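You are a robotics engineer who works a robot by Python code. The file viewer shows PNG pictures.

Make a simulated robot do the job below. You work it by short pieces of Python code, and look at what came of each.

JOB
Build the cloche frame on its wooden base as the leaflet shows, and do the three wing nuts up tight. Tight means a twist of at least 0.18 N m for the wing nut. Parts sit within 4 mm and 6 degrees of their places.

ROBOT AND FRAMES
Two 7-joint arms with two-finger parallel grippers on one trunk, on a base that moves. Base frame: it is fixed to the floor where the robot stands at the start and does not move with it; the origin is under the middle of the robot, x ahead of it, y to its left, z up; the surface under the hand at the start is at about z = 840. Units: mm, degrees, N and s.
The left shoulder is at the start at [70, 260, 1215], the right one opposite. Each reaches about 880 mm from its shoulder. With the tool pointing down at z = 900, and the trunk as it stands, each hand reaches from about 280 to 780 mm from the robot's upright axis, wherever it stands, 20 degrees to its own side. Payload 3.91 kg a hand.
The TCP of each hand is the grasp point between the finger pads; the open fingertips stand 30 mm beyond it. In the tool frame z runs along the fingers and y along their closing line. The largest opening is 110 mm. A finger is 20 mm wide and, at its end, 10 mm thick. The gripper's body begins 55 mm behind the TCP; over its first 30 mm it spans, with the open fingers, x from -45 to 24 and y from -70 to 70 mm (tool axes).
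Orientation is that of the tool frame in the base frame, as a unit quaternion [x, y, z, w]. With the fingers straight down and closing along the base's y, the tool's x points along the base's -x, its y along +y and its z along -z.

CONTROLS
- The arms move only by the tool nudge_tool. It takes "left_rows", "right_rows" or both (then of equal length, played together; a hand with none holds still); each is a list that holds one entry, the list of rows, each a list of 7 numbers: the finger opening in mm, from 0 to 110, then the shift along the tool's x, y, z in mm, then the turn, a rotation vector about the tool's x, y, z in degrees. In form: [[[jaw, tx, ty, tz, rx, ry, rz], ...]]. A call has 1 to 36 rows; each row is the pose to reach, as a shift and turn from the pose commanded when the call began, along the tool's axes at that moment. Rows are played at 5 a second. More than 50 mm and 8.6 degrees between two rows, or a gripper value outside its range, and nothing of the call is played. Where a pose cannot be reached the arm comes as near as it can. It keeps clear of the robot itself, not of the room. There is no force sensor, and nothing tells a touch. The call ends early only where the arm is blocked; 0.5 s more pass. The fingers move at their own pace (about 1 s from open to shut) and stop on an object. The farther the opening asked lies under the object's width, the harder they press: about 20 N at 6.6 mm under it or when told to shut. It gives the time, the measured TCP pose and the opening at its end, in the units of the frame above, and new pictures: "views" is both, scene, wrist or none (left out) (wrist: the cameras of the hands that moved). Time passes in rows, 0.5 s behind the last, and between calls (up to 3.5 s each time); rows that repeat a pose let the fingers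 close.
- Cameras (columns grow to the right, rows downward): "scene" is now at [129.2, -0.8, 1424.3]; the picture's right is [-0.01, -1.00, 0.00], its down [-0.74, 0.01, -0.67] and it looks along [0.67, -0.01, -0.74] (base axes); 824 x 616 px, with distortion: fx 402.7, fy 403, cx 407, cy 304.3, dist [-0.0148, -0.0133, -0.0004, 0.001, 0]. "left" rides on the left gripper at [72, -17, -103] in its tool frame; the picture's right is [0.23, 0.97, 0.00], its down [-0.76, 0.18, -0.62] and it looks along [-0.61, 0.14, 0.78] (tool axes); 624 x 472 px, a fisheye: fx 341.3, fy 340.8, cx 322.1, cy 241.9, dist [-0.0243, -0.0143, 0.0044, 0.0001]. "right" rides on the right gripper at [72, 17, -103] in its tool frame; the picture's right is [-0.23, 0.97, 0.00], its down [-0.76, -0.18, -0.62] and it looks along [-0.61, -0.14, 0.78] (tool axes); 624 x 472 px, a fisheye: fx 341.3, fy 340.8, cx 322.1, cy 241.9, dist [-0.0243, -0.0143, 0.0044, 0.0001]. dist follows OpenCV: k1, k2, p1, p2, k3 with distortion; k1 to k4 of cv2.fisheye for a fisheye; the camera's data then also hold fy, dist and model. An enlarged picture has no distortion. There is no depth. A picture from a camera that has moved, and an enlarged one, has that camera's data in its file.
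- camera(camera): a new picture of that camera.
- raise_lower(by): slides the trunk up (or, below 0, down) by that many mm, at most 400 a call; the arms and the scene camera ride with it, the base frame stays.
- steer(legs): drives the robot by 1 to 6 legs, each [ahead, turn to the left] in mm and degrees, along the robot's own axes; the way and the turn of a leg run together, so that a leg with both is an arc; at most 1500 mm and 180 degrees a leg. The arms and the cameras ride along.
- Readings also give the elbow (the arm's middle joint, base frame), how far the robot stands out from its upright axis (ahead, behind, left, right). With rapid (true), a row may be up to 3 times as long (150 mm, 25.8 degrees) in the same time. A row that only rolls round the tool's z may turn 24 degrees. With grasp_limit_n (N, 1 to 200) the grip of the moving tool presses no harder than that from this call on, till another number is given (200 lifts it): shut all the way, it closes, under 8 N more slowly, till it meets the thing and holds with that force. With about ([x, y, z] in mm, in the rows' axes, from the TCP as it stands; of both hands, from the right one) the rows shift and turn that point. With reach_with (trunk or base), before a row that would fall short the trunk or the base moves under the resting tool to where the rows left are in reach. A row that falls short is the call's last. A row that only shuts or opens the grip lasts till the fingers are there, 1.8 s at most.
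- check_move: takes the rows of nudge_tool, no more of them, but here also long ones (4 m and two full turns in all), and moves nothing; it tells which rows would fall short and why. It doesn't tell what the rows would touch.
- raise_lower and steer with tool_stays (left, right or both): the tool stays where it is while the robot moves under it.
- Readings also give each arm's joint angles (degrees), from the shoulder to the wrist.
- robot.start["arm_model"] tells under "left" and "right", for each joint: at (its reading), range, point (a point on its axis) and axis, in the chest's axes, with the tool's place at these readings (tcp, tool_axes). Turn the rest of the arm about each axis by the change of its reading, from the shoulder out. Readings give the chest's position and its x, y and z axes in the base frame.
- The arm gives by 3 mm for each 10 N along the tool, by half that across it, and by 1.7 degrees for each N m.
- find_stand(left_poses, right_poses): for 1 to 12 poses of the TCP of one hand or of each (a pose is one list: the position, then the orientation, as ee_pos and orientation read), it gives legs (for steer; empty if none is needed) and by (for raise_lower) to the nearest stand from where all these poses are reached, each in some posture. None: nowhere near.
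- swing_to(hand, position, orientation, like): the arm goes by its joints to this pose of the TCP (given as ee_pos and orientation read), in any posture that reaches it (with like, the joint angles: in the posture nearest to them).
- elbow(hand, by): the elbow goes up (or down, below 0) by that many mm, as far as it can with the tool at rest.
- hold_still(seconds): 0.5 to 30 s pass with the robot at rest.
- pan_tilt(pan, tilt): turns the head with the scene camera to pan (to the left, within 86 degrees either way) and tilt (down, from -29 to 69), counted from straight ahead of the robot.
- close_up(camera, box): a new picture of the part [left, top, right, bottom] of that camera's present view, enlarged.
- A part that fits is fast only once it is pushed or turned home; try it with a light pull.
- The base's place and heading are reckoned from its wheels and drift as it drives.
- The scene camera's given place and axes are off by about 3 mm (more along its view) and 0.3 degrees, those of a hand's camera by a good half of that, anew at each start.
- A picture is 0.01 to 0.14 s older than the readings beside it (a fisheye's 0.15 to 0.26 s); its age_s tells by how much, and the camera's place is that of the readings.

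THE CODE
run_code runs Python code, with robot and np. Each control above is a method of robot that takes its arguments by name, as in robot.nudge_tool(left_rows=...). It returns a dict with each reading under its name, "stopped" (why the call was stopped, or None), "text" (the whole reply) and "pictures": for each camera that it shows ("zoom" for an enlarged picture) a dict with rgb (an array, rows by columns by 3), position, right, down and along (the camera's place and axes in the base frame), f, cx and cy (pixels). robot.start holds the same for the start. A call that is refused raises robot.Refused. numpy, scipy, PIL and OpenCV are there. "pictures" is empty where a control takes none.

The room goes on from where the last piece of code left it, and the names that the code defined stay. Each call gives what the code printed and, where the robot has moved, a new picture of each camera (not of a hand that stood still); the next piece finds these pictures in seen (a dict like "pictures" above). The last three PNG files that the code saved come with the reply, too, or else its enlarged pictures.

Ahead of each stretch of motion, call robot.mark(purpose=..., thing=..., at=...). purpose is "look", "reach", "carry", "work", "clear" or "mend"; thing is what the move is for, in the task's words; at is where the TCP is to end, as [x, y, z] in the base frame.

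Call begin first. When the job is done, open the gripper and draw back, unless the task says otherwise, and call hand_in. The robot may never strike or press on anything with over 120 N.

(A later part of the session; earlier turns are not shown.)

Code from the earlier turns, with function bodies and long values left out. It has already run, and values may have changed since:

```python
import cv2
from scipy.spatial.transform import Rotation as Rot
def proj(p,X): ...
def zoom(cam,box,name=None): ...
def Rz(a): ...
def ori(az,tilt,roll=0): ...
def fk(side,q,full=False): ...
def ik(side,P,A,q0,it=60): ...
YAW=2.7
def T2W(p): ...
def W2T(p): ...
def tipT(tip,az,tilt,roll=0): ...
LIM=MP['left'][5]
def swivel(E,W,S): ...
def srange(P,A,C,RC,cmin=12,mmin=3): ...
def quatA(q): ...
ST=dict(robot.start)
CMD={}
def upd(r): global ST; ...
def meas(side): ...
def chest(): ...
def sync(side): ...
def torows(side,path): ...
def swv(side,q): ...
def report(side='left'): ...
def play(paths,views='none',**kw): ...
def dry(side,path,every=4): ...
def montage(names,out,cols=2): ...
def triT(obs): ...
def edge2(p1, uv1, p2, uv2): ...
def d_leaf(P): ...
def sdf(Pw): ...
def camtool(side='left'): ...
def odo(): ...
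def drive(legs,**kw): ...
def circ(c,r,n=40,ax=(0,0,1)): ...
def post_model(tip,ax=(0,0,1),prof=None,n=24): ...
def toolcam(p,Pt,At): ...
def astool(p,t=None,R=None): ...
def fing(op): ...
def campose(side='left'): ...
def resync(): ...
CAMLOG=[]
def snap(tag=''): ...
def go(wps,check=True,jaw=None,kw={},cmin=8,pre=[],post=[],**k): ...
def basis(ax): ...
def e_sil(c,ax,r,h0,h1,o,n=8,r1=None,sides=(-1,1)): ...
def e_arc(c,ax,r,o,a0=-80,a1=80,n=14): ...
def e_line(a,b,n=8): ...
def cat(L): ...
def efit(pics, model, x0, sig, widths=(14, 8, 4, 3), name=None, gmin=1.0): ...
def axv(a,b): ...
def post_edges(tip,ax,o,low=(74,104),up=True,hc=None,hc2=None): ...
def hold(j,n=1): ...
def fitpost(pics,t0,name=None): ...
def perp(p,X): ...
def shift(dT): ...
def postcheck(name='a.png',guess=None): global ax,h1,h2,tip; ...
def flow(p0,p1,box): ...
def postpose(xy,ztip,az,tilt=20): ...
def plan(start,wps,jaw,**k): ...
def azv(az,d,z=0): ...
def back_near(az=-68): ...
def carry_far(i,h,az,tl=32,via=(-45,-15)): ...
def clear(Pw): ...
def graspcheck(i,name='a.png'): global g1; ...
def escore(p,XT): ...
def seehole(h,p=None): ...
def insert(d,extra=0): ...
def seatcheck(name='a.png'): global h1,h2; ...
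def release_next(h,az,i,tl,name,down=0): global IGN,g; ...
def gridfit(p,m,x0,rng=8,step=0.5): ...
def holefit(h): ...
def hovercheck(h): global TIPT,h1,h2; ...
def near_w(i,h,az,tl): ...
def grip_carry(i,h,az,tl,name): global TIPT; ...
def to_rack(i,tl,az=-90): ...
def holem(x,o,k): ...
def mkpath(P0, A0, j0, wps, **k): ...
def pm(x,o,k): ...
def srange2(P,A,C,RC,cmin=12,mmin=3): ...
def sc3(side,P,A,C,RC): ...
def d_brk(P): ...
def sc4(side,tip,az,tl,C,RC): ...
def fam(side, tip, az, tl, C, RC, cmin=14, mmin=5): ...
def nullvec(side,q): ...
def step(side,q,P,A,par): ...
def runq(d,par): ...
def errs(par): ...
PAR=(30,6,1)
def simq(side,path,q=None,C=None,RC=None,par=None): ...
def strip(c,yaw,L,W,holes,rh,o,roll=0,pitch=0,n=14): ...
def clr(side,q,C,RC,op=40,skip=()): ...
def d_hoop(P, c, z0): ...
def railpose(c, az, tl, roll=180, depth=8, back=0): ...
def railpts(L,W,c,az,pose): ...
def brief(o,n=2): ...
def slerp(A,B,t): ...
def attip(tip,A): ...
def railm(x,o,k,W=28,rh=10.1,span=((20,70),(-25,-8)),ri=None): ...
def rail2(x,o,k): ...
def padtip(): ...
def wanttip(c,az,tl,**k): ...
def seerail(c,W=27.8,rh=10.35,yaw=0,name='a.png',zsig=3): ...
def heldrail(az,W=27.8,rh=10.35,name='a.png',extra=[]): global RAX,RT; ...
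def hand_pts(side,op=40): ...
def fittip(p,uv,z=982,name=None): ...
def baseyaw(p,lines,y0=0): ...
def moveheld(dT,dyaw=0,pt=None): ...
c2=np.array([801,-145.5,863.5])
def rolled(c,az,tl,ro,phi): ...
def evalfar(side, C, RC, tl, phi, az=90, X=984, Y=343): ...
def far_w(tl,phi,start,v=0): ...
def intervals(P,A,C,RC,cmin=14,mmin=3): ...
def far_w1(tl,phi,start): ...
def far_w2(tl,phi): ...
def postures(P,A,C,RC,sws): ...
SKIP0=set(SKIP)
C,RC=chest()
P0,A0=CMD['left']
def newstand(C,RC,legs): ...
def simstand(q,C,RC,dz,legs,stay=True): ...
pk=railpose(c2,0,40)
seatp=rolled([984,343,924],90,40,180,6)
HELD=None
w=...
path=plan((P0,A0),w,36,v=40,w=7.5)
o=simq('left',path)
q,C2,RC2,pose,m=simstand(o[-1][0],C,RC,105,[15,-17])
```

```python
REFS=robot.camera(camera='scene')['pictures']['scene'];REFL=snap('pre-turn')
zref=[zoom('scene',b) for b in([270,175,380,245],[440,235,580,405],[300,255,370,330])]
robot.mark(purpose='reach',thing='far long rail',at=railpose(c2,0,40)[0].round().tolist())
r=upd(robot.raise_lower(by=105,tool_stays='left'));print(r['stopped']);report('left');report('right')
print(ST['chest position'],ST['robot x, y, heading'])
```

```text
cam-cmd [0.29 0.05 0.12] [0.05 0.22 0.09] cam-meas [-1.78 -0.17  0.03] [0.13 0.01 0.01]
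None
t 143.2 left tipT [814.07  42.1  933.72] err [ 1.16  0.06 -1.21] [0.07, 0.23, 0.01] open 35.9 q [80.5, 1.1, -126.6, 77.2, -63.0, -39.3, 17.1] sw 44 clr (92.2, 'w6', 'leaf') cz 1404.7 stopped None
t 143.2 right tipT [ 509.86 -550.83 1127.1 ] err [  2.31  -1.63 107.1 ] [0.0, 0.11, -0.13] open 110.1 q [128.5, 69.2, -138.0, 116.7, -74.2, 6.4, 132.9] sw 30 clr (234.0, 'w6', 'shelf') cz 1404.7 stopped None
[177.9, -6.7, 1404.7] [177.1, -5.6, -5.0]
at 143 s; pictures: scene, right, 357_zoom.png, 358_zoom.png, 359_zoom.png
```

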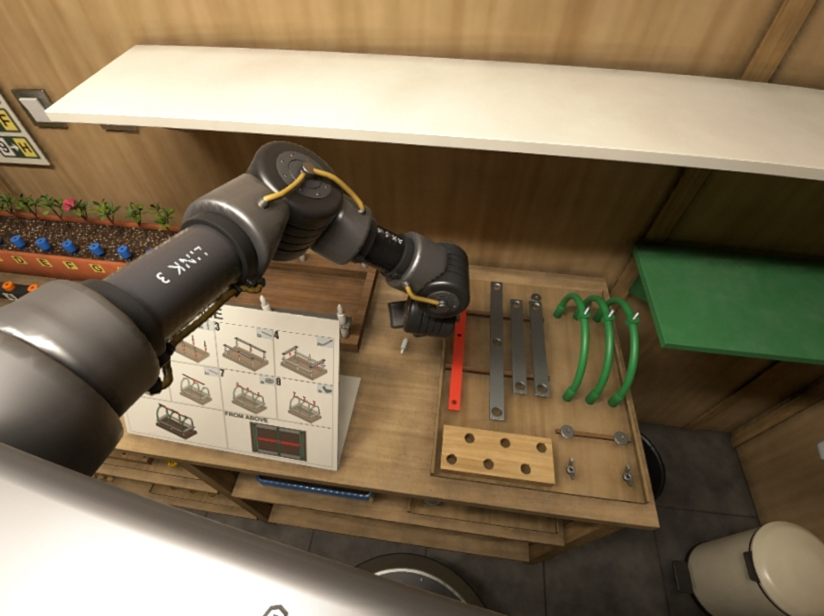

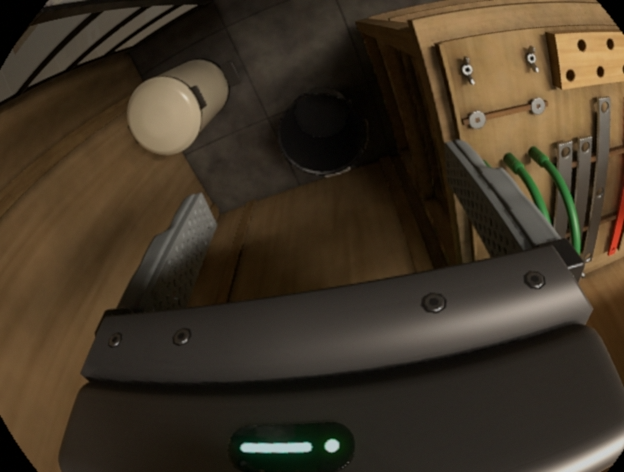

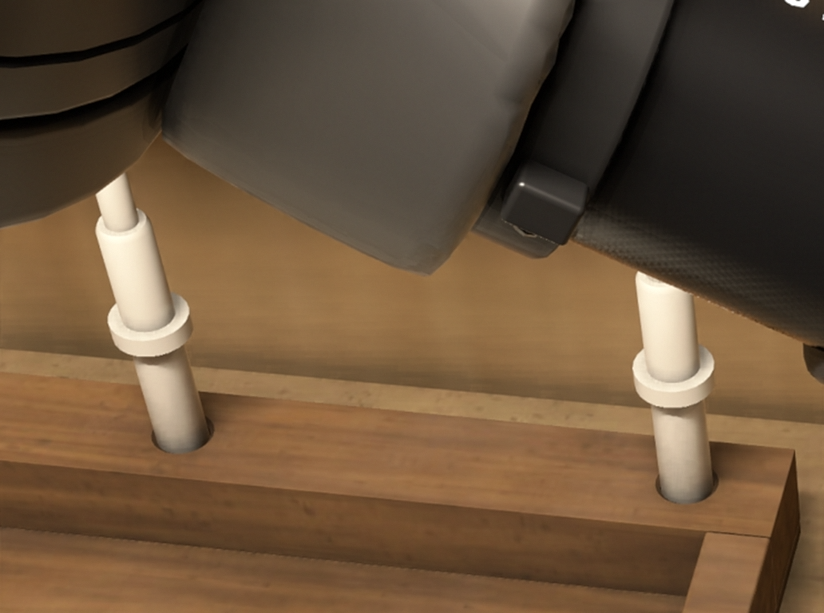

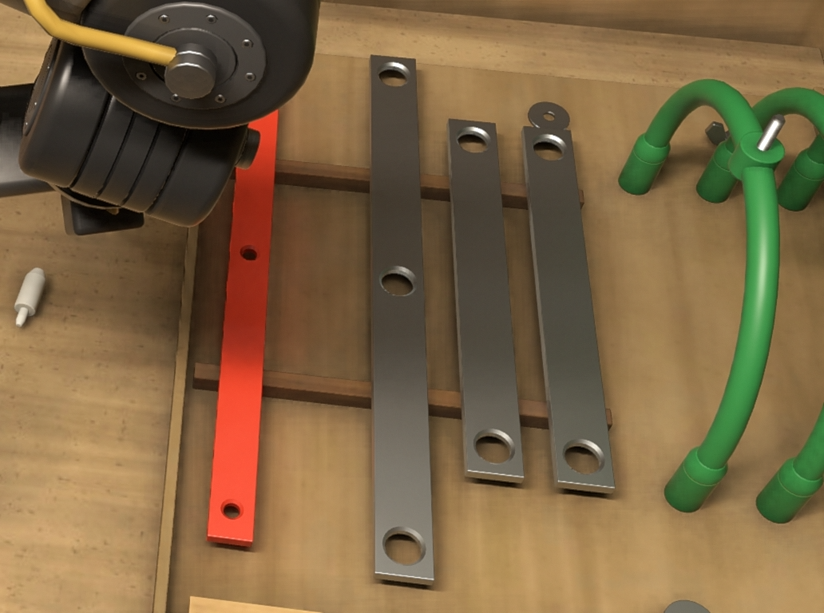

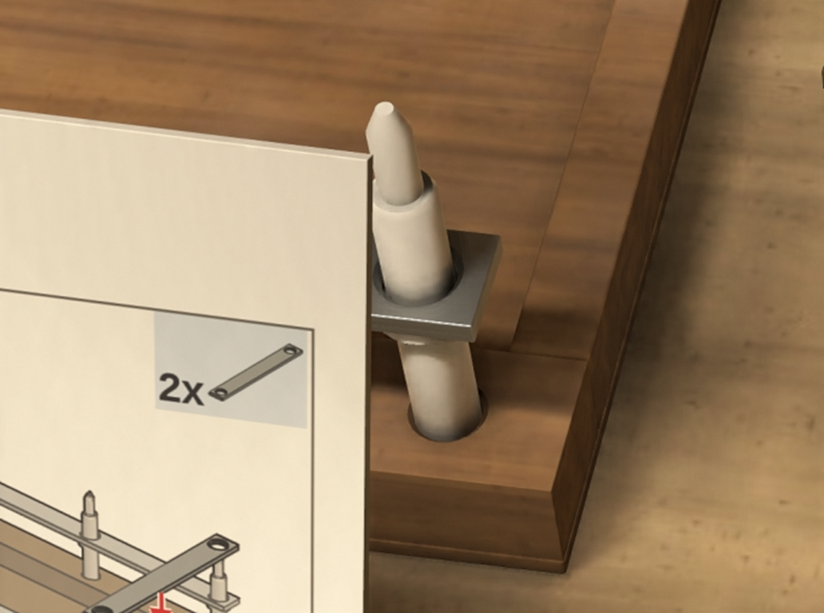

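```python
CMD['right']=meas('right')
C,RC=chest();q=np.array(ST['left_joint angles'])
print(simstand(q,C,RC,0,[15,-17],False)[4])
REFS=robot.camera(camera='scene')['pictures']['scene'];REFR=robot.camera(camera='right')['pictures']['right']
r=drive([[15,-17]]);resync()
p=snap('over l2')
```

```text
(50.1, 'elb', 'shelf')
t 144.8 left tipT [ 821.36 -142.47  933.62] err [ 3.3   2.63 -1.31] [0.11, 0.21, 0.05] open 35.9 q [80.5, 1.2, -126.6, 77.2, -62.9, -39.3, 17.0] sw 44 clr (48.2, 'elb', 'shelf') cz 1406.2 stopped None
t 144.8 right tipT [ 361.75 -628.13 1125.9 ] err [ 0.96  0.97 -1.2 ] [-0.02, 0.0, 0.03] open 110.1 q [128.5, 69.2, -137.8, 116.8, -74.3, 6.4, 133.0] sw 30 clr (385.5, 'w6', 'shelf') cz 1406.2 stopped None
None [192.4, -11.2, -21.3] [194.8, -9.3, 1406.2] [[0.9323, -0.3618, -0.0008], [0.3618, 0.9323, -0.0004], [0.0009, 0.0001, 1.0]]
resync by [ 2.43  1.73 -1.77] [ 0.1   0.12 -0.04]
cam-cmd [0. 0. 0.] [0. 0. 0.] cam-meas [-0.87 -0.91 -0.45] [-0.01 -0.09 -0.09]
at 145 s; pictures: scene, right, left
```

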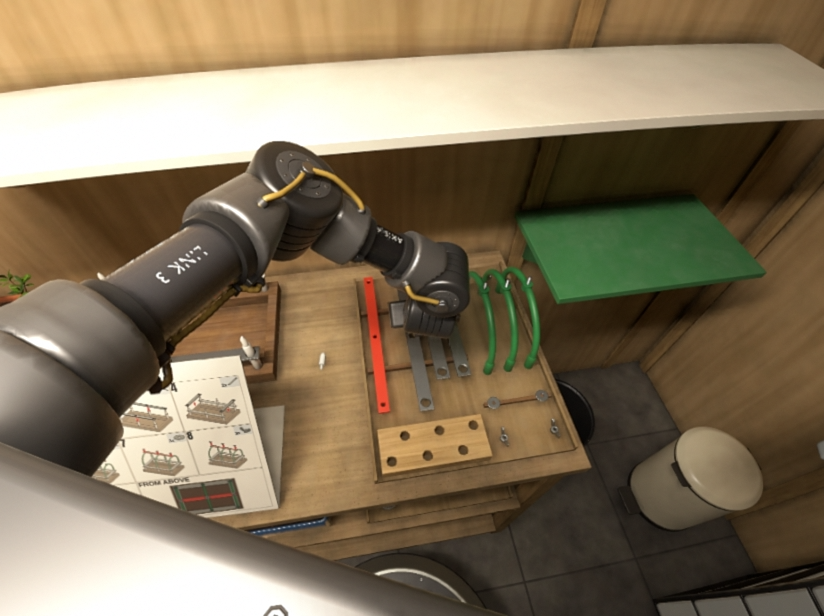

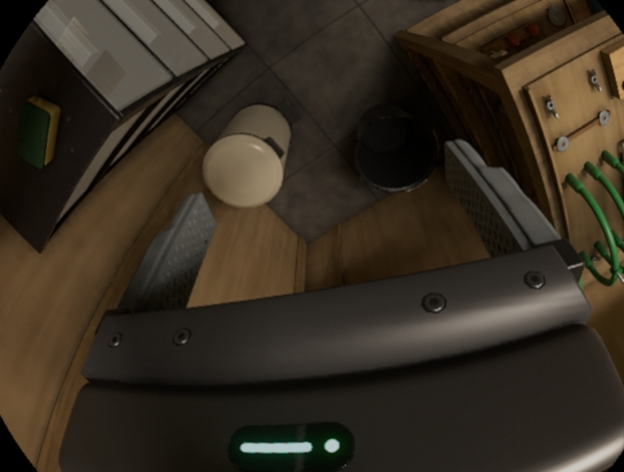

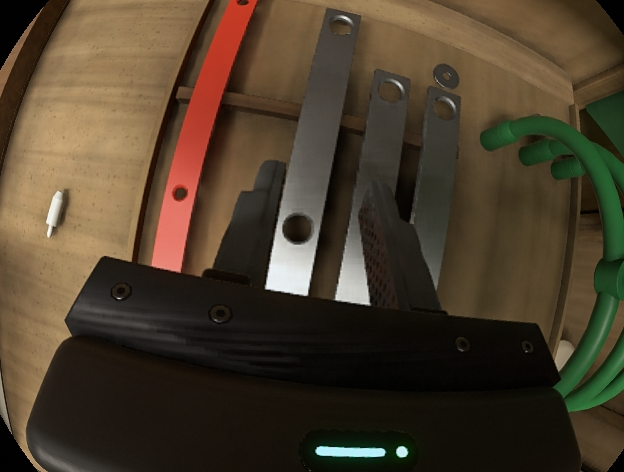

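```python
def ortho(p,box,z,s=1.0):
    xs=np.arange(box[0],box[1],s);ys=np.arange(box[2],box[3],s);X,Y=np.meshgrid(xs,ys,indexing='ij');G=T2W(np.c_[X.ravel(),Y.ravel(),np.full(X.size,z)])
    uv=proj(p,G).reshape(len(xs),len(ys),2).astype(np.float32);return cv2.remap(p['rgb'],uv[...,0],uv[...,1],cv2.INTER_CUBIC)
def drift(pa,pb,feats,h=25):
    out=[]
    for f in feats:
        b=[f[0]-h,f[0]+h,f[1]-h,f[1]+h];bb=[b[0]-15,b[1]+15,b[2]-15,b[3]+15]
        a=ortho(pa,b,f[2],.5).astype(np.float32);c=ortho(pb,bb,f[2],.5).astype(np.float32);m=cv2.matchTemplate(c,a,cv2.TM_CCOEFF_NORMED);i,j=np.unravel_index(m.argmax(),m.shape)
        out.append([f[0],f[1],i*.5-15,j*.5-15,m.max()]);print(np.round(out[-1],2))
    return np.array(out)
Snow=robot.camera(camera='scene')['pictures']['scene']
D=drift(REFS,Snow,[(780,58,845),(650,-64,862),(640,-145,862),(622,-277,855),(622,-390,855),(550,-275,855),(550,-385,855),(750,160,872),(560,-100,875)])
cc,yw=seerail(np.array([801,-145.5,866.]),name='a.png',zsig=1.5)
```

```text
[780.    58.     1.     4.5    0.89]
[650.   -64.     1.     4.     0.98]
[ 640.   -145.      1.5     3.5     0.91]
[ 622.   -277.      2.5     3.5     0.95]
[ 622.   -390.      3.      3.5     0.92]
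[ 550.   -275.      2.      3.      0.92]
[ 550.   -385.      3.      3.      0.95]
[750.   160.     0.5    3.5    0.96]
[ 560.   -100.      1.5     3.      0.99]
  fit n 125 med 0.25 inl 0.99 sd [0.02 0.02 0.23 0.04]
rail [ 802.88 -141.2   864.76] yaw 0.2876050312256755
at 145 s; pictures: f0.png, f1.png, a.png
```

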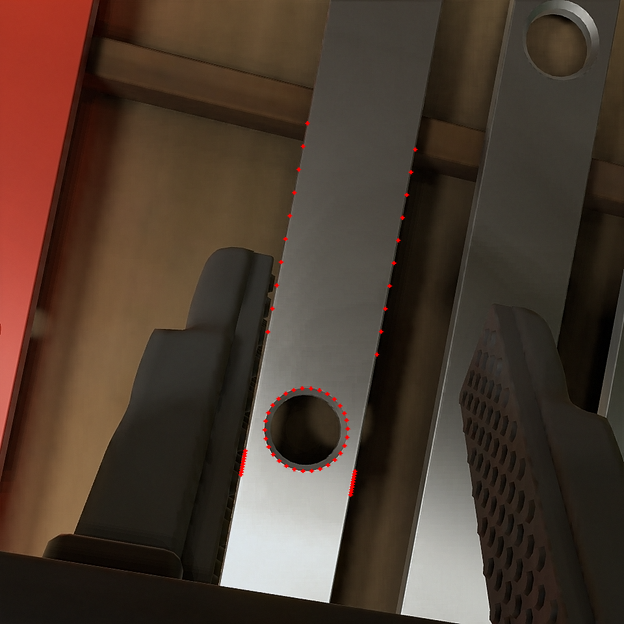

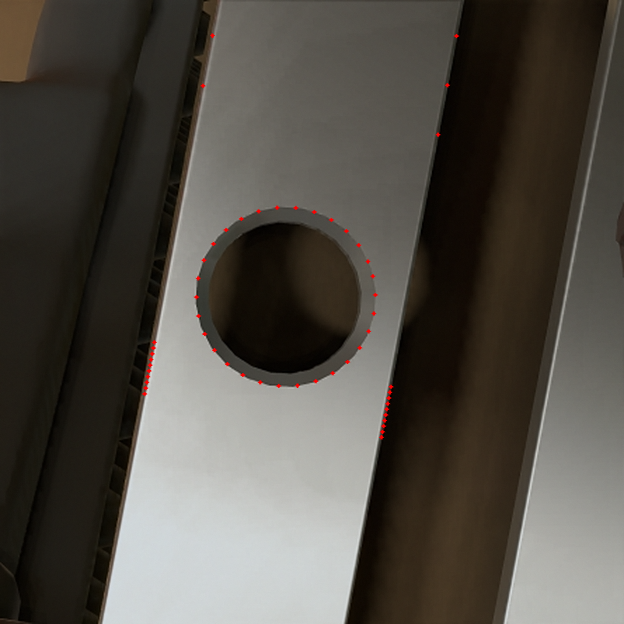

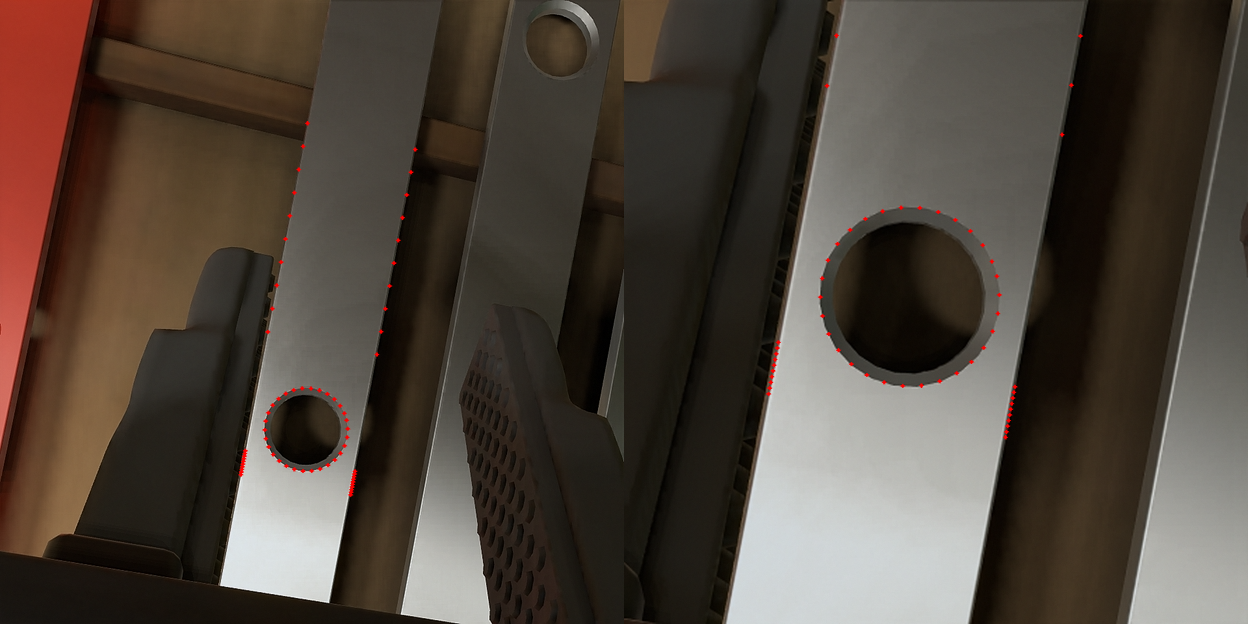

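```python
DR=dict(a=0.26,c=np.array([700,-100,0.]),d=np.array([1.4,3.8,0]))
def DT(p):
    p=np.array(p,float);return (p-DR['c'])@Rz(DR['a']).T+DR['c']+DR['d']
def DTi(p):
    p=np.array(p,float);return (p-DR['c']-DR['d'])@Rz(DR['a'])+DR['c']
if '_clear1' not in globals(): _clear1=clear
def clear(Pw): return _clear1(T2W(DTi(W2T(Pw))))
PADT=np.array([-0.8,1.1,28.8])
def padpose(tip,A): return T2W(tip)-A@PADT,A
cm=cc-[0,0,2.5];A=ori(yw+YAW,40,180);tipw=wanttip(cm,yw,40);print(tipw,padtip())
GRIPW=28
r=go([(*padpose(tipw+[0,0,30],A),32.5),(*padpose(tipw+[0,0,13],A),32.5,.5)],v=20,jaw=32.5)
p=snap('above l2');cc2,yw2=seerail(cc,yaw=yw,name='a.png',zsig=1.5);print('want',wanttip(cc2-[0,0,2.5],yw2,40),'have',padtip())
```

```text
[ 809.13 -141.16  860.69] [ 819.16 -144.53  933.62]
6 rows; sim end [  71.    1. -125.   69.  -56.  -46.    9.] sw39 min (50.7, 'elb', 'shelf') every row is in reach
t 146.3 left tipT [ 809.49 -140.51  874.26] err [-1.07 -0.52  0.94] [0.1, -0.13, 0.1] open 32.7 q [71.1, 1.7, -123.9, 69.4, -57.0, -46.5, 8.0] sw 38 clr (62.5, 'elb', 'shelf') cz 1404.0 stopped None
cam-cmd [0.18 0.25 0.39] [ 0.1  -0.08  0.04] cam-meas [ 1.25  0.77 -0.55] [ 0.    0.05 -0.06]
  fit n 122 med 0.25 inl 0.97 sd [0.02 0.02 0.12 0.04]
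rail [ 801.82 -143.77  864.91] yaw 0.33918263372380464
want [ 808.07 -143.74  860.83] have [ 809.34 -140.87  874.1 ]
at 146 s; pictures: scene, left, f0.png, f1.png, a.png
```

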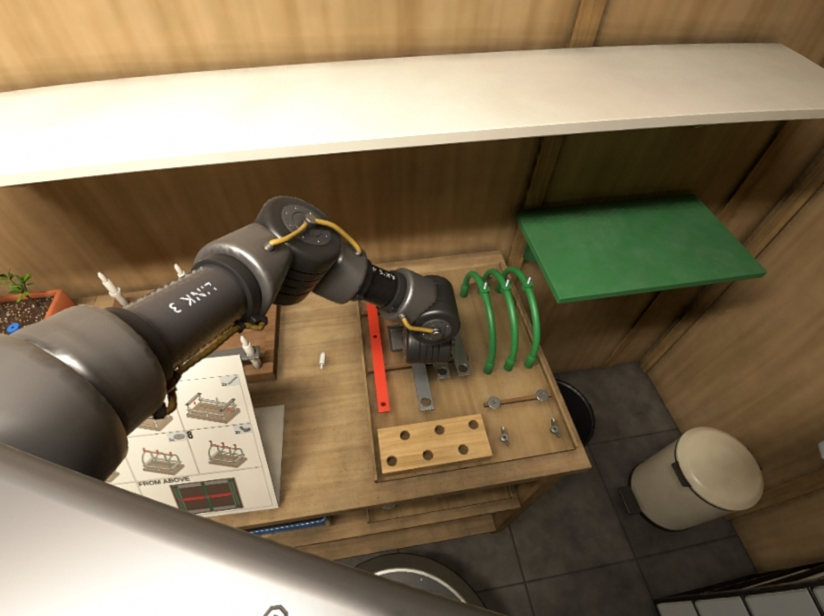

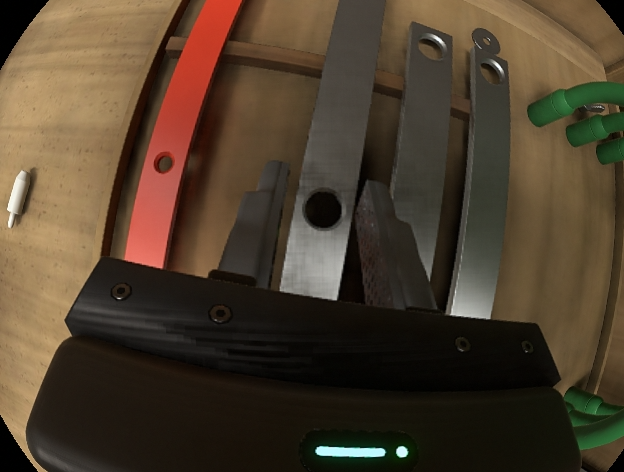

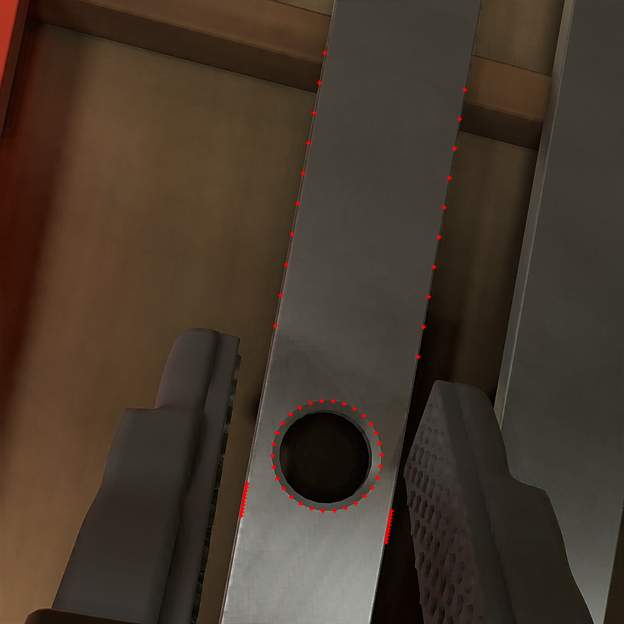

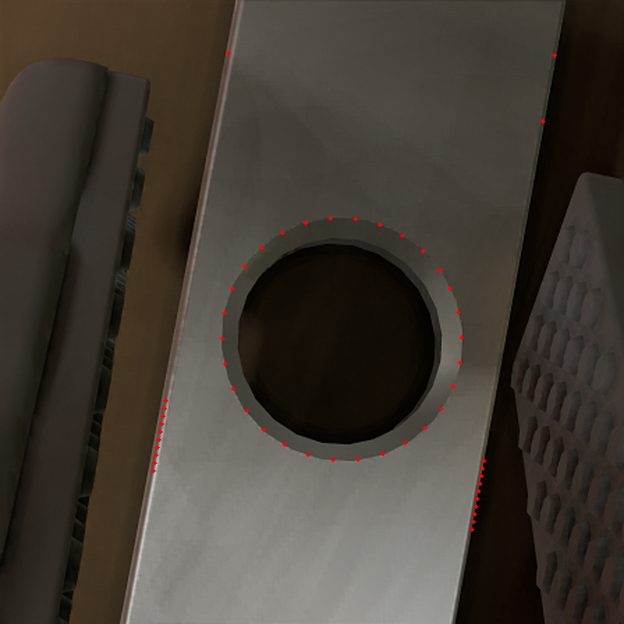

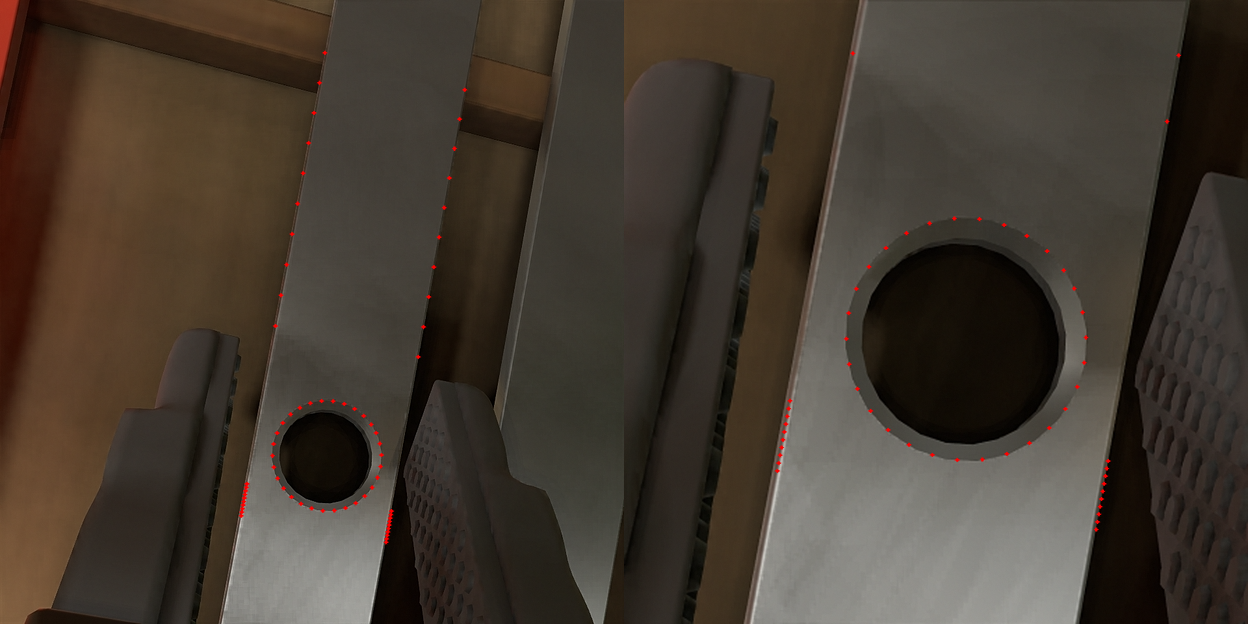

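```python
d=wanttip(cc2-[0,0,2.5],yw2,40)-padtip();print(d)
r=go([(*shift([d[0],d[1],-0.5]),32.5,.4),(*shift(d),32.5)],v=7,blend=2,jaw=32.5)
p=snap('astride l2');cc3,yw3=seerail(cc2,yaw=yw,name='a.png',zsig=1.5);print('want',wanttip(cc3-[0,0,2.5],yw3,40),'have',padtip())
```

```text
[ -1.27  -2.87 -13.26]
5 rows; sim end [  68.    2. -122.   67.  -55.  -48.    4.] sw35 min (62.2, 'elb', 'shelf') every row is in reach
t 147.7 left tipT [ 808.78 -142.88  860.86] err [-0.52 -0.03  0.8 ] [0.1, -0.13, 0.1] open 32.7 q [69.6, 0.6, -124.7, 66.6, -54.8, -46.0, 6.3] sw 38 clr (70.5, 'elb', 'shelf') cz 1404.1 stopped None
cam-cmd [ 0.51 -0.    1.87] [ 0.08 -0.13  0.  ] cam-meas [1.02 0.02 1.07] [-0.02 -0.   -0.09]
  fit n 114 med 0.30 inl 0.86 sd [0.02 0.02 0.12 0.04]
rail [ 802.29 -142.2   866.63] yaw 0.2961412879781844
want [ 808.54 -142.17  862.56] have [ 808.42 -144.    862.33]
at 148 s; pictures: scene, left, f0.png, f1.png, a.png
```

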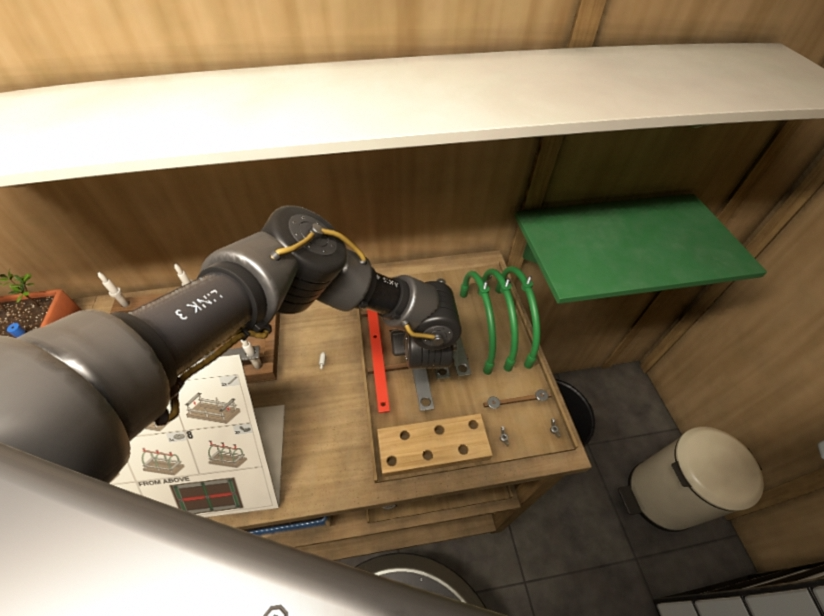

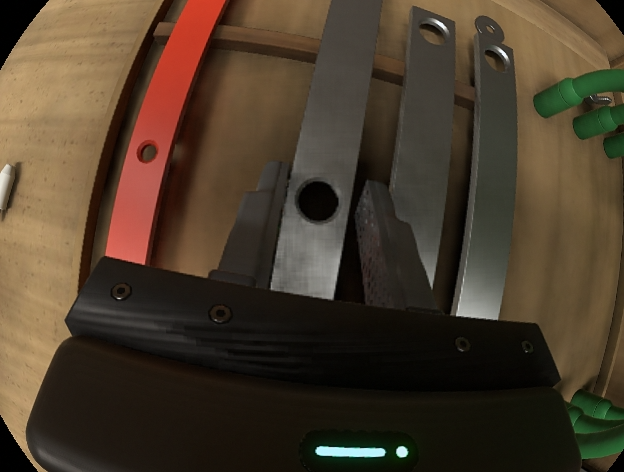

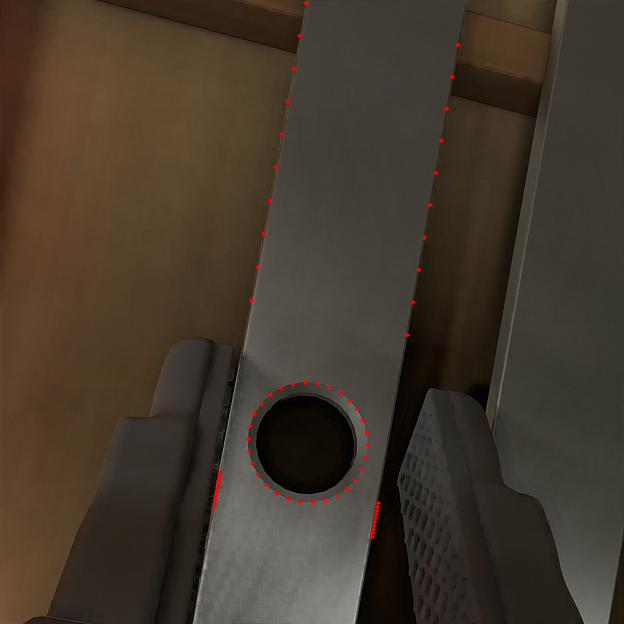

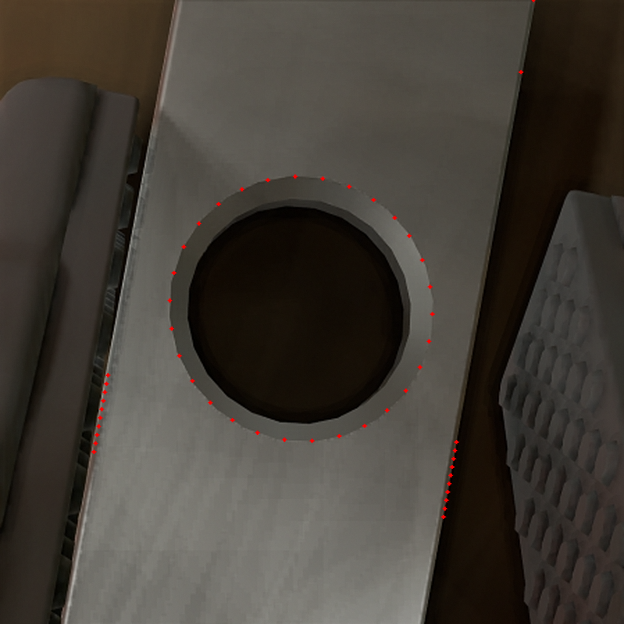

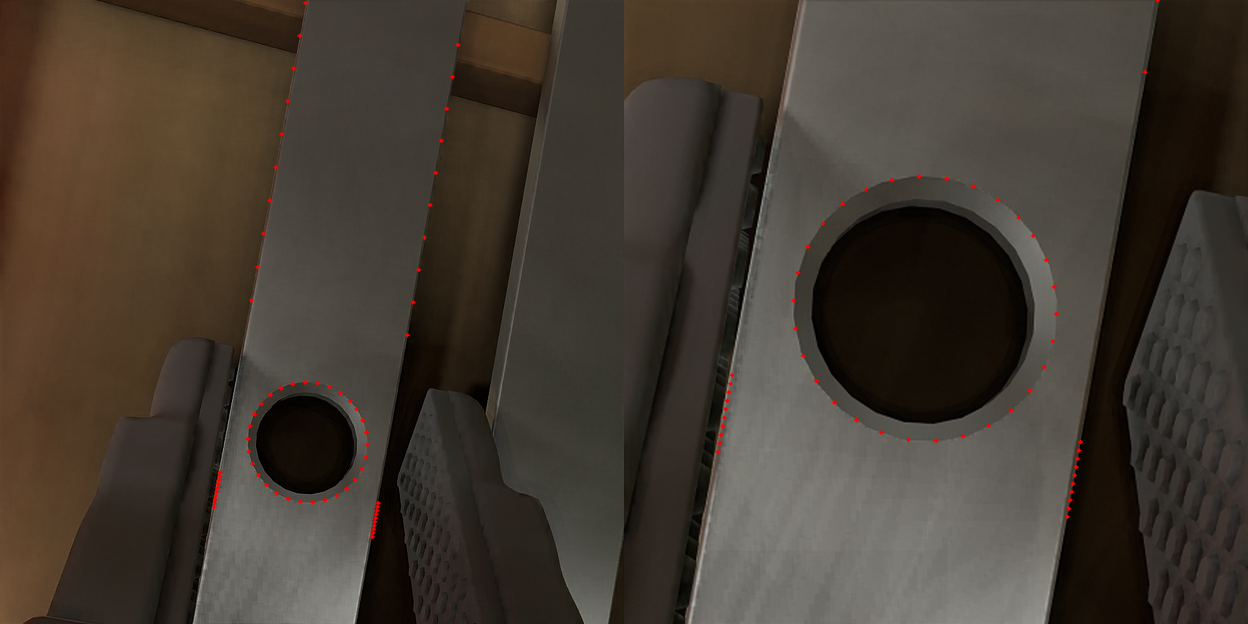

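```python
r=play({'left':hold(0)});p=snap('gripped l2')
P,A=CAMLOG[-1][1:3];RT=A.T@(T2W(cc3+[0,-1.8,0])-P);h=heldrail(yw,name='a.png')
pk=CMD['left'];HELD=railpts(350,28,h[0]-[0,0,2.5],h[1],(P,A))
def heldpose(c,az,phi=0,tl=40):
    A=Rz(YAW)@Rot.from_euler('y',-phi,degrees=True).as_matrix()@Rz(-YAW)@ori(az+YAW,tl,180);return T2W(c)-A@RT,A
w1=[(pk[0]+[0,0,30],pk[1],0,0.7),(*heldpose(DT([853,-112,928]),18),0),(*heldpose(DT([885,-90,948]),40),0)]
o=simq('left',plan(pk,w1,0));brief(o,1)
```

```text
t 148.7 left tipT [ 808.98 -142.83  860.77] err [-0.32 -0.03  0.7 ] [0.21, -0.13, 0.14] open 27.7 q [69.6, 0.5, -124.6, 66.4, -54.8, -46.0, 6.3] sw 38 clr (70.7, 'elb', 'shelf') cz 1404.1 stopped None
cam-cmd [ 0.64 -0.06  1.75] [ 0.15 -0.15  0.02] cam-meas [ 0.96 -0.03  1.05] [-0.06 -0.02 -0.12]
  fit n 83 med 0.25 inl 0.99 sd [0.03 0.03 0.21 0.07 0.45]
held [ 802.52 -144.14  867.41] yaw 0.27936405897786054 pitch 1.1865324805560393 in tool [-2.07  1.16 20.94]
    65elb/shelf 59elb/shelf 54elb/shelf 46held/wall 32held/wall 25held/wall 22held/wall 22held/wall 23held/wall 23held/wall
    end [  72.   -6. -110.   32.  -77.  -33.   19.] sw56 maxerr 0.0 min margin 7 min (22.3, 'held', 'wall')
at 149 s; pictures: scene, left, f0.png, f1.png, a.png
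```

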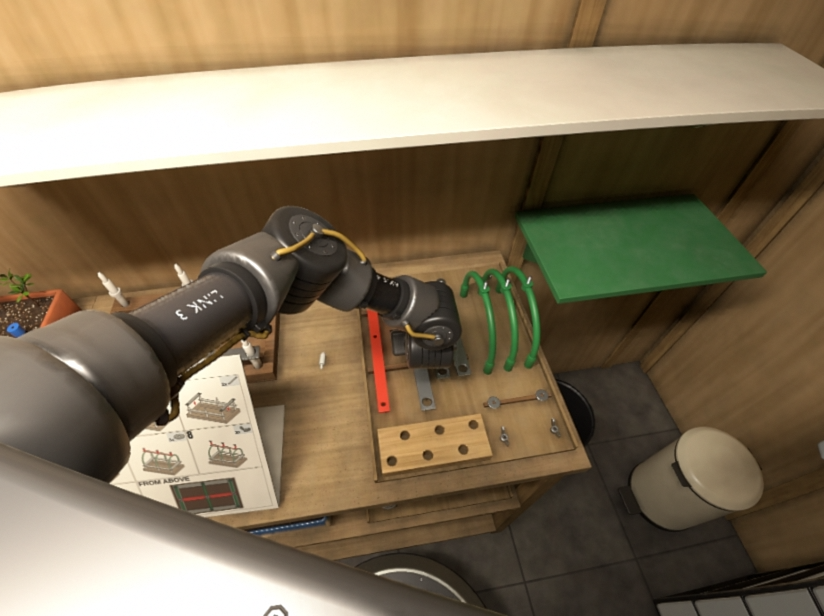

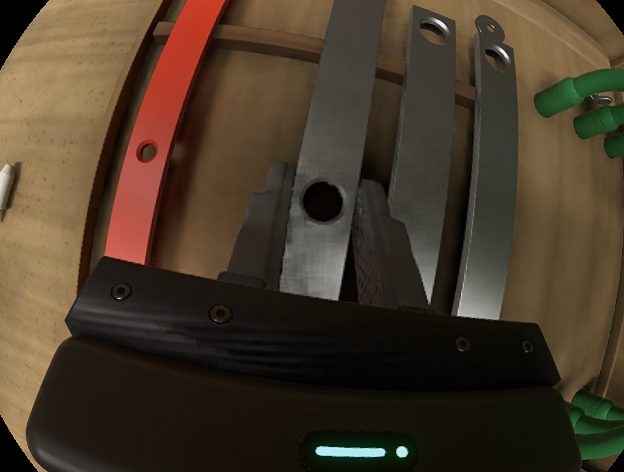

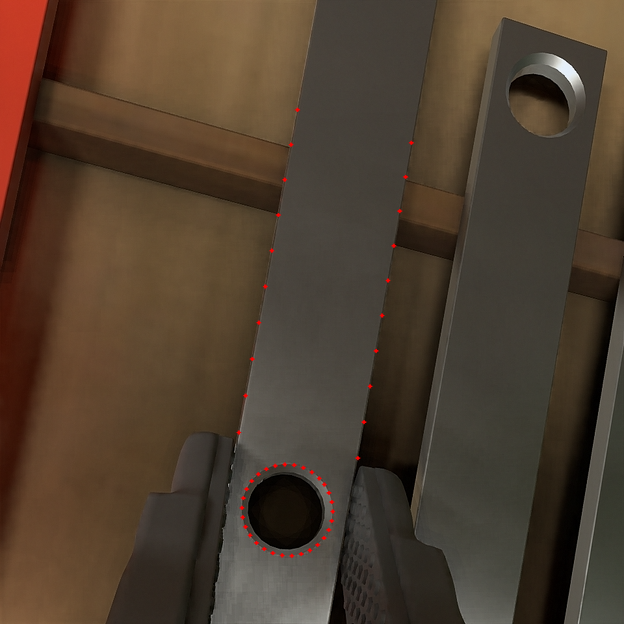

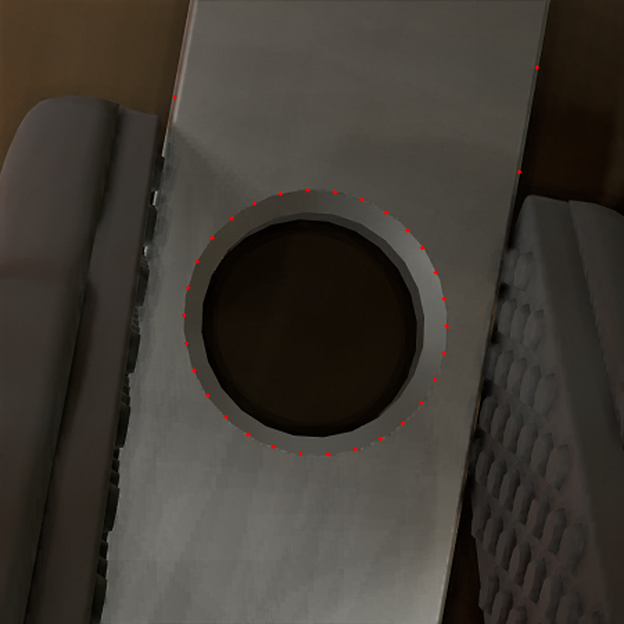

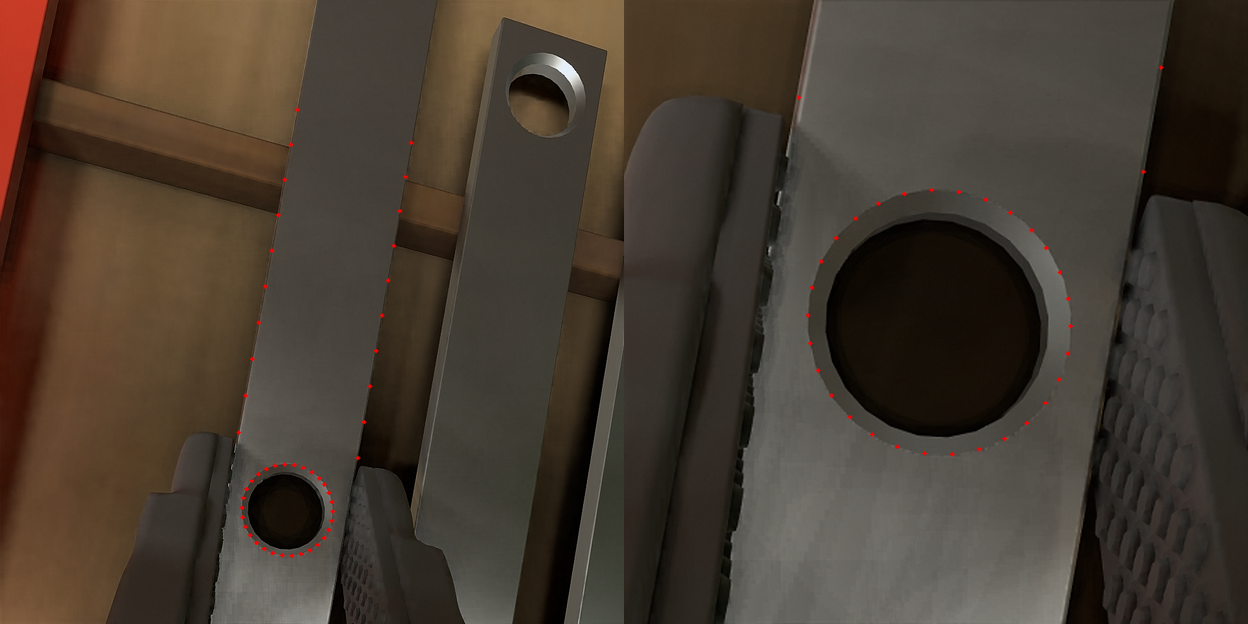

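```python
robot.mark(purpose='carry',thing='far long rail',at=heldpose(DT([984,343,926]),90,6)[0].round().tolist())
r=go(w1,v=30,w=6,cmin=15)
p=snap('l2 mid');h=heldrail(40,name='a.png');print(ST['left_elbow'])
```

```text
11 rows; sim end [  72.   -6. -110.   32.  -77.  -33.   19.] sw56 min (22.3, 'held', 'wall') every row is in reach
t 151.4 left tipT [891.51 -80.65 942.12] err [ 0.37 -1.11 -0.27] [0.3, 0.29, 0.15] open 27.7 q [72.2, -6.0, -109.7, 30.6, -77.3, -33.0, 17.6] sw 57 clr (23.5, 'held', 'wall') cz 1404.1 stopped None
cam-cmd [-0.24 -2.36  1.3 ] [0.19 0.21 0.08] cam-meas [-0.61 -1.25  1.58] [-0.1  -0.07 -0.07]
  fit n 82 med 0.24 inl 0.93 sd [0.03 0.02 0.16 0.07 0.42]
held [886.12 -87.6  948.84] yaw 40.296996075684966 pitch -0.9500771398132422 in tool [-2.3   1.18 21.34]
[656.0, 16.8, 1282.1]
at 151 s; pictures: scene, left, f0.png, f1.png, a.png
```

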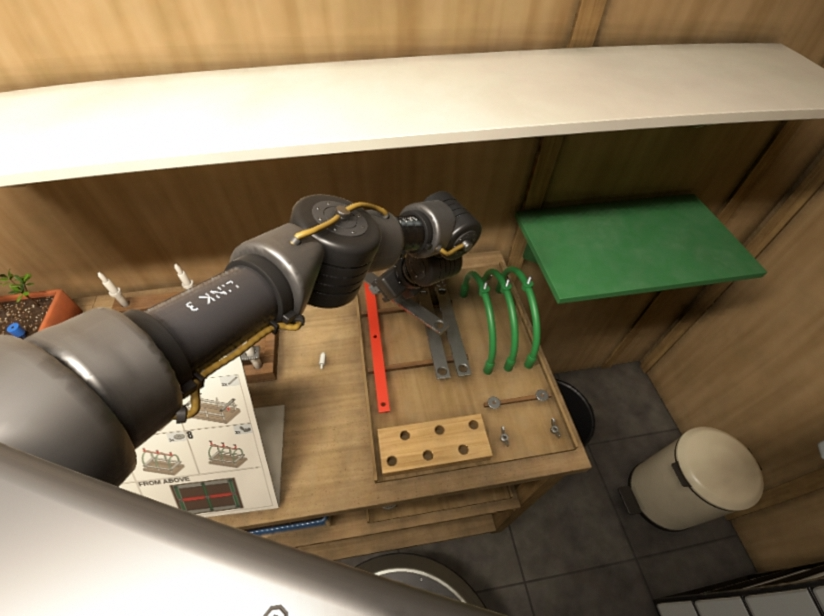

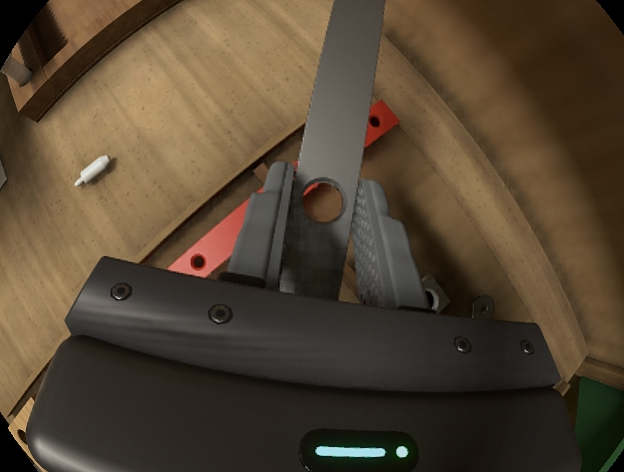

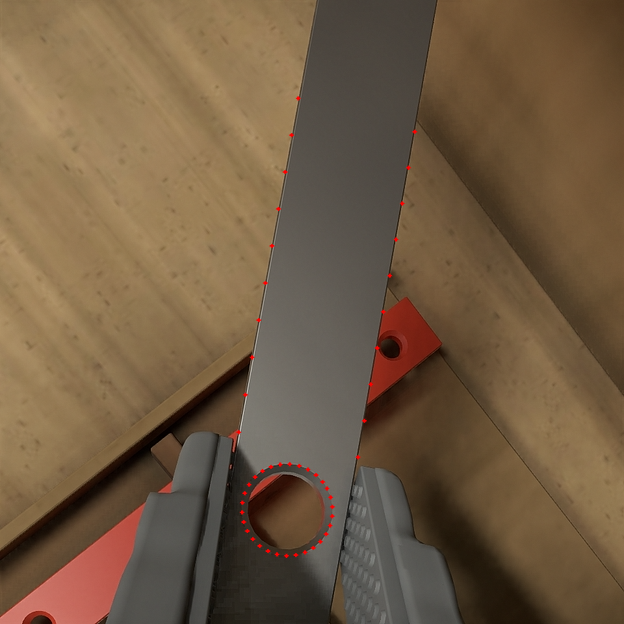

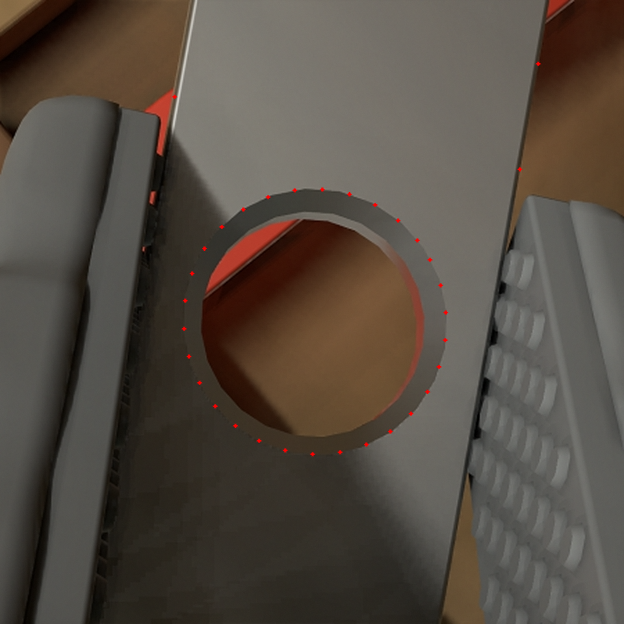

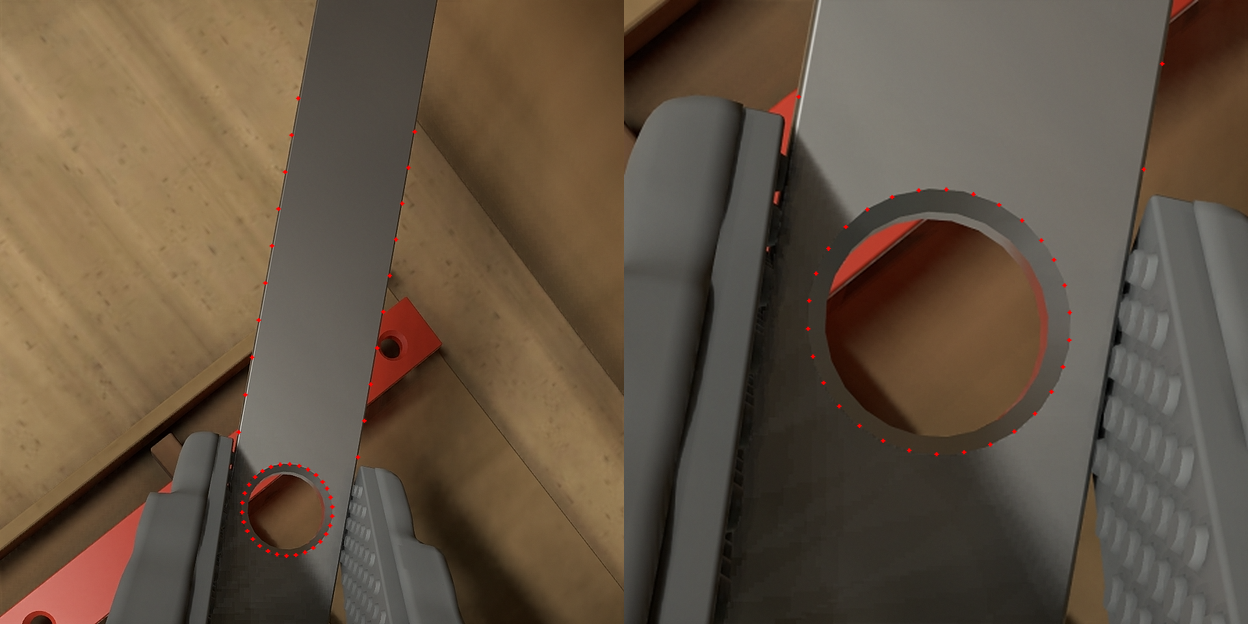

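```python
C,RC=chest();s=CMD['left']
def w2f(phi=6,xo=0):
    return [(*heldpose(DT([912,-45,982]),58,phi/3),0),(*heldpose(DT([948,25,1001]),77,phi),0),(*heldpose(DT([977+xo,150,1001]),89.5,phi),0),(*heldpose(DT([983+xo,305,999]),89.5,phi),0),(*heldpose(DT([983.5+xo,343,994]),89.5,phi),0)]
seatp=heldpose(DT([983.5,343,927]),89.5,6)
SKIP=set(SKIP0)
for q,sw,E in postures(*s,C,RC,[-15,-22,-28,-34,-40,-46]):
    q,_=ik('left',RC.T@(s[0]-C),RC.T@s[1],q)
    pth=plan(s,w2f(),0,v=30,w=5)+plan(w2f()[-1][:2],[(*seatp,0)],0,v=15)
    HH=HELD;HELD=None;o=simq('left',pth,q,C,RC);HELD=HH
    print('sw %.0f Ez %.0f'%(sw,E[2]),q.round());brief(o)
o=simq('left',plan(s,w2f(),0,v=30,w=5),q,C,RC);brief(o,1)
P,A=seatp;print({k:round(float((1052-DTi(W2T(v@A.T+P))[:,0]).min()),1) for k,v in hand_pts('left',28).items()})
```

```text
sw -16 Ez 1210 [ 56.   3. -54.  42. -67. -85. -16.]
    76elb/leaf 69w5/lamp 58w5/lamp 44fore/lamp 32fore/lamp 26fore/lamp 20fore/lamp 21fore/lamp 23fore/lamp 25fore/lamp 26fore/lamp 34fore/lamp 33w6/wall 32body/postFM
    end [ 55.  31. -40.  19. -32. -71. -37.] sw7 maxerr 0.0 min margin 17 min (19.8, 'fore', 'lamp')
sw -23 Ez 1199 [ 54.   4. -51.  45. -62. -89. -22.]
    67up/leaf 73up/leaf 63w5/lamp 54fore/lamp 41fore/lamp 33fore/lamp 26fore/lamp 27fore/lamp 28fore/lamp 29fore/lamp 30fore/lamp 34w6/wall 33w6/wall 32body/postFM
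    end [ 55.  31. -39.  20. -32. -72. -38.] sw5 maxerr 0.0 min margin 16 min (26.0, 'fore', 'lamp')
sw -28 Ez 1189 [ 52.   4. -49.  48. -57. -91. -28.]
    55elb/leaf 61elb/leaf 68w5/lamp 60w5/lamp 49fore/lamp 41fore/lamp 34fore/lamp 34fore/lamp 35fore/lamp 33fore/lamp 33fore/lamp 34w6/wall 33w6/wall 32body/postFM
    end [ 54.  31. -38.  21. -31. -72. -38.] sw2 maxerr 0.0 min margin 14 min (30.1, 'body', 'postFM')
sw -34 Ez 1178 [ 50.   5. -47.  52. -49. -94. -36.]
    41elb/leaf 47elb/leaf 56up/leaf 62up/leaf 60elb/leaf 48elb/leaf 45w6/wall 38w6/wall 36w6/wall 34w6/wall 33w6/wall 33w6/wall 33w6/wall 32body/postFM
    end [ 53.  32. -36.  23. -29. -74. -41.] sw-8 maxerr 0.0 min margin 12 min (30.1, 'body', 'postFM')
sw -40 Ez 1162 [ 47.   6. -48.  57. -31. -96. -52.]
    21elb/leaf 26elb/leaf 37elb/leaf 44up/leaf 37elb/leaf 24elb/leaf 29elb/leaf 24elb/leaf 16elb/leaf 16elb/leaf 18elb/leaf 18elb/leaf 19elb/leaf 21elb/leaf
    end [ 49.  32. -30.  29. -18. -79. -52.] sw-28 maxerr 0.0 min margin 10 min (15.0, 'elb', 'leaf')
sw -46 Ez 1149 [ 45.   7. -57.  60.  10. -97. -86.]
    10elb/leaf 18elb/leaf 33elb/leaf 32elb/leaf 27elb/leaf 13elb/leaf 18elb/leaf 16elb/leaf 4elb/leaf 2elb/leaf 6elb/leaf 3elb/leaf 0elb/leaf 0elb/leaf
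    end [ 46.  27. -25.  30.  17. -79. -84.] sw-59 maxerr 0.0 min margin 10 min (-2.6, 'elb', 'leaf')
    10elb/leaf 13elb/leaf 18elb/leaf 26elb/leaf 33elb/leaf 36up/leaf 17held/postFR 10held/postFR 14held/postFR 14held/postFR 13elb/leaf 13held/postFR 12held/postFR 11held/postFM 11held/postFM 10elb/leaf 4elb/leaf 0elb/leaf 2elb/leaf 5elb/leaf 4held/postFL
    end [ 43.  33. -25.  48.  19. -94. -89.] sw-51 maxerr 0.0 min margin 10 min (0.6, 'elb', 'leaf')
{'fing': 39.8, 'body': 15.8, 'cam': 84.0, 'fl': 43.2}
at 151 s; pictures: none, as the robot has not moved
```

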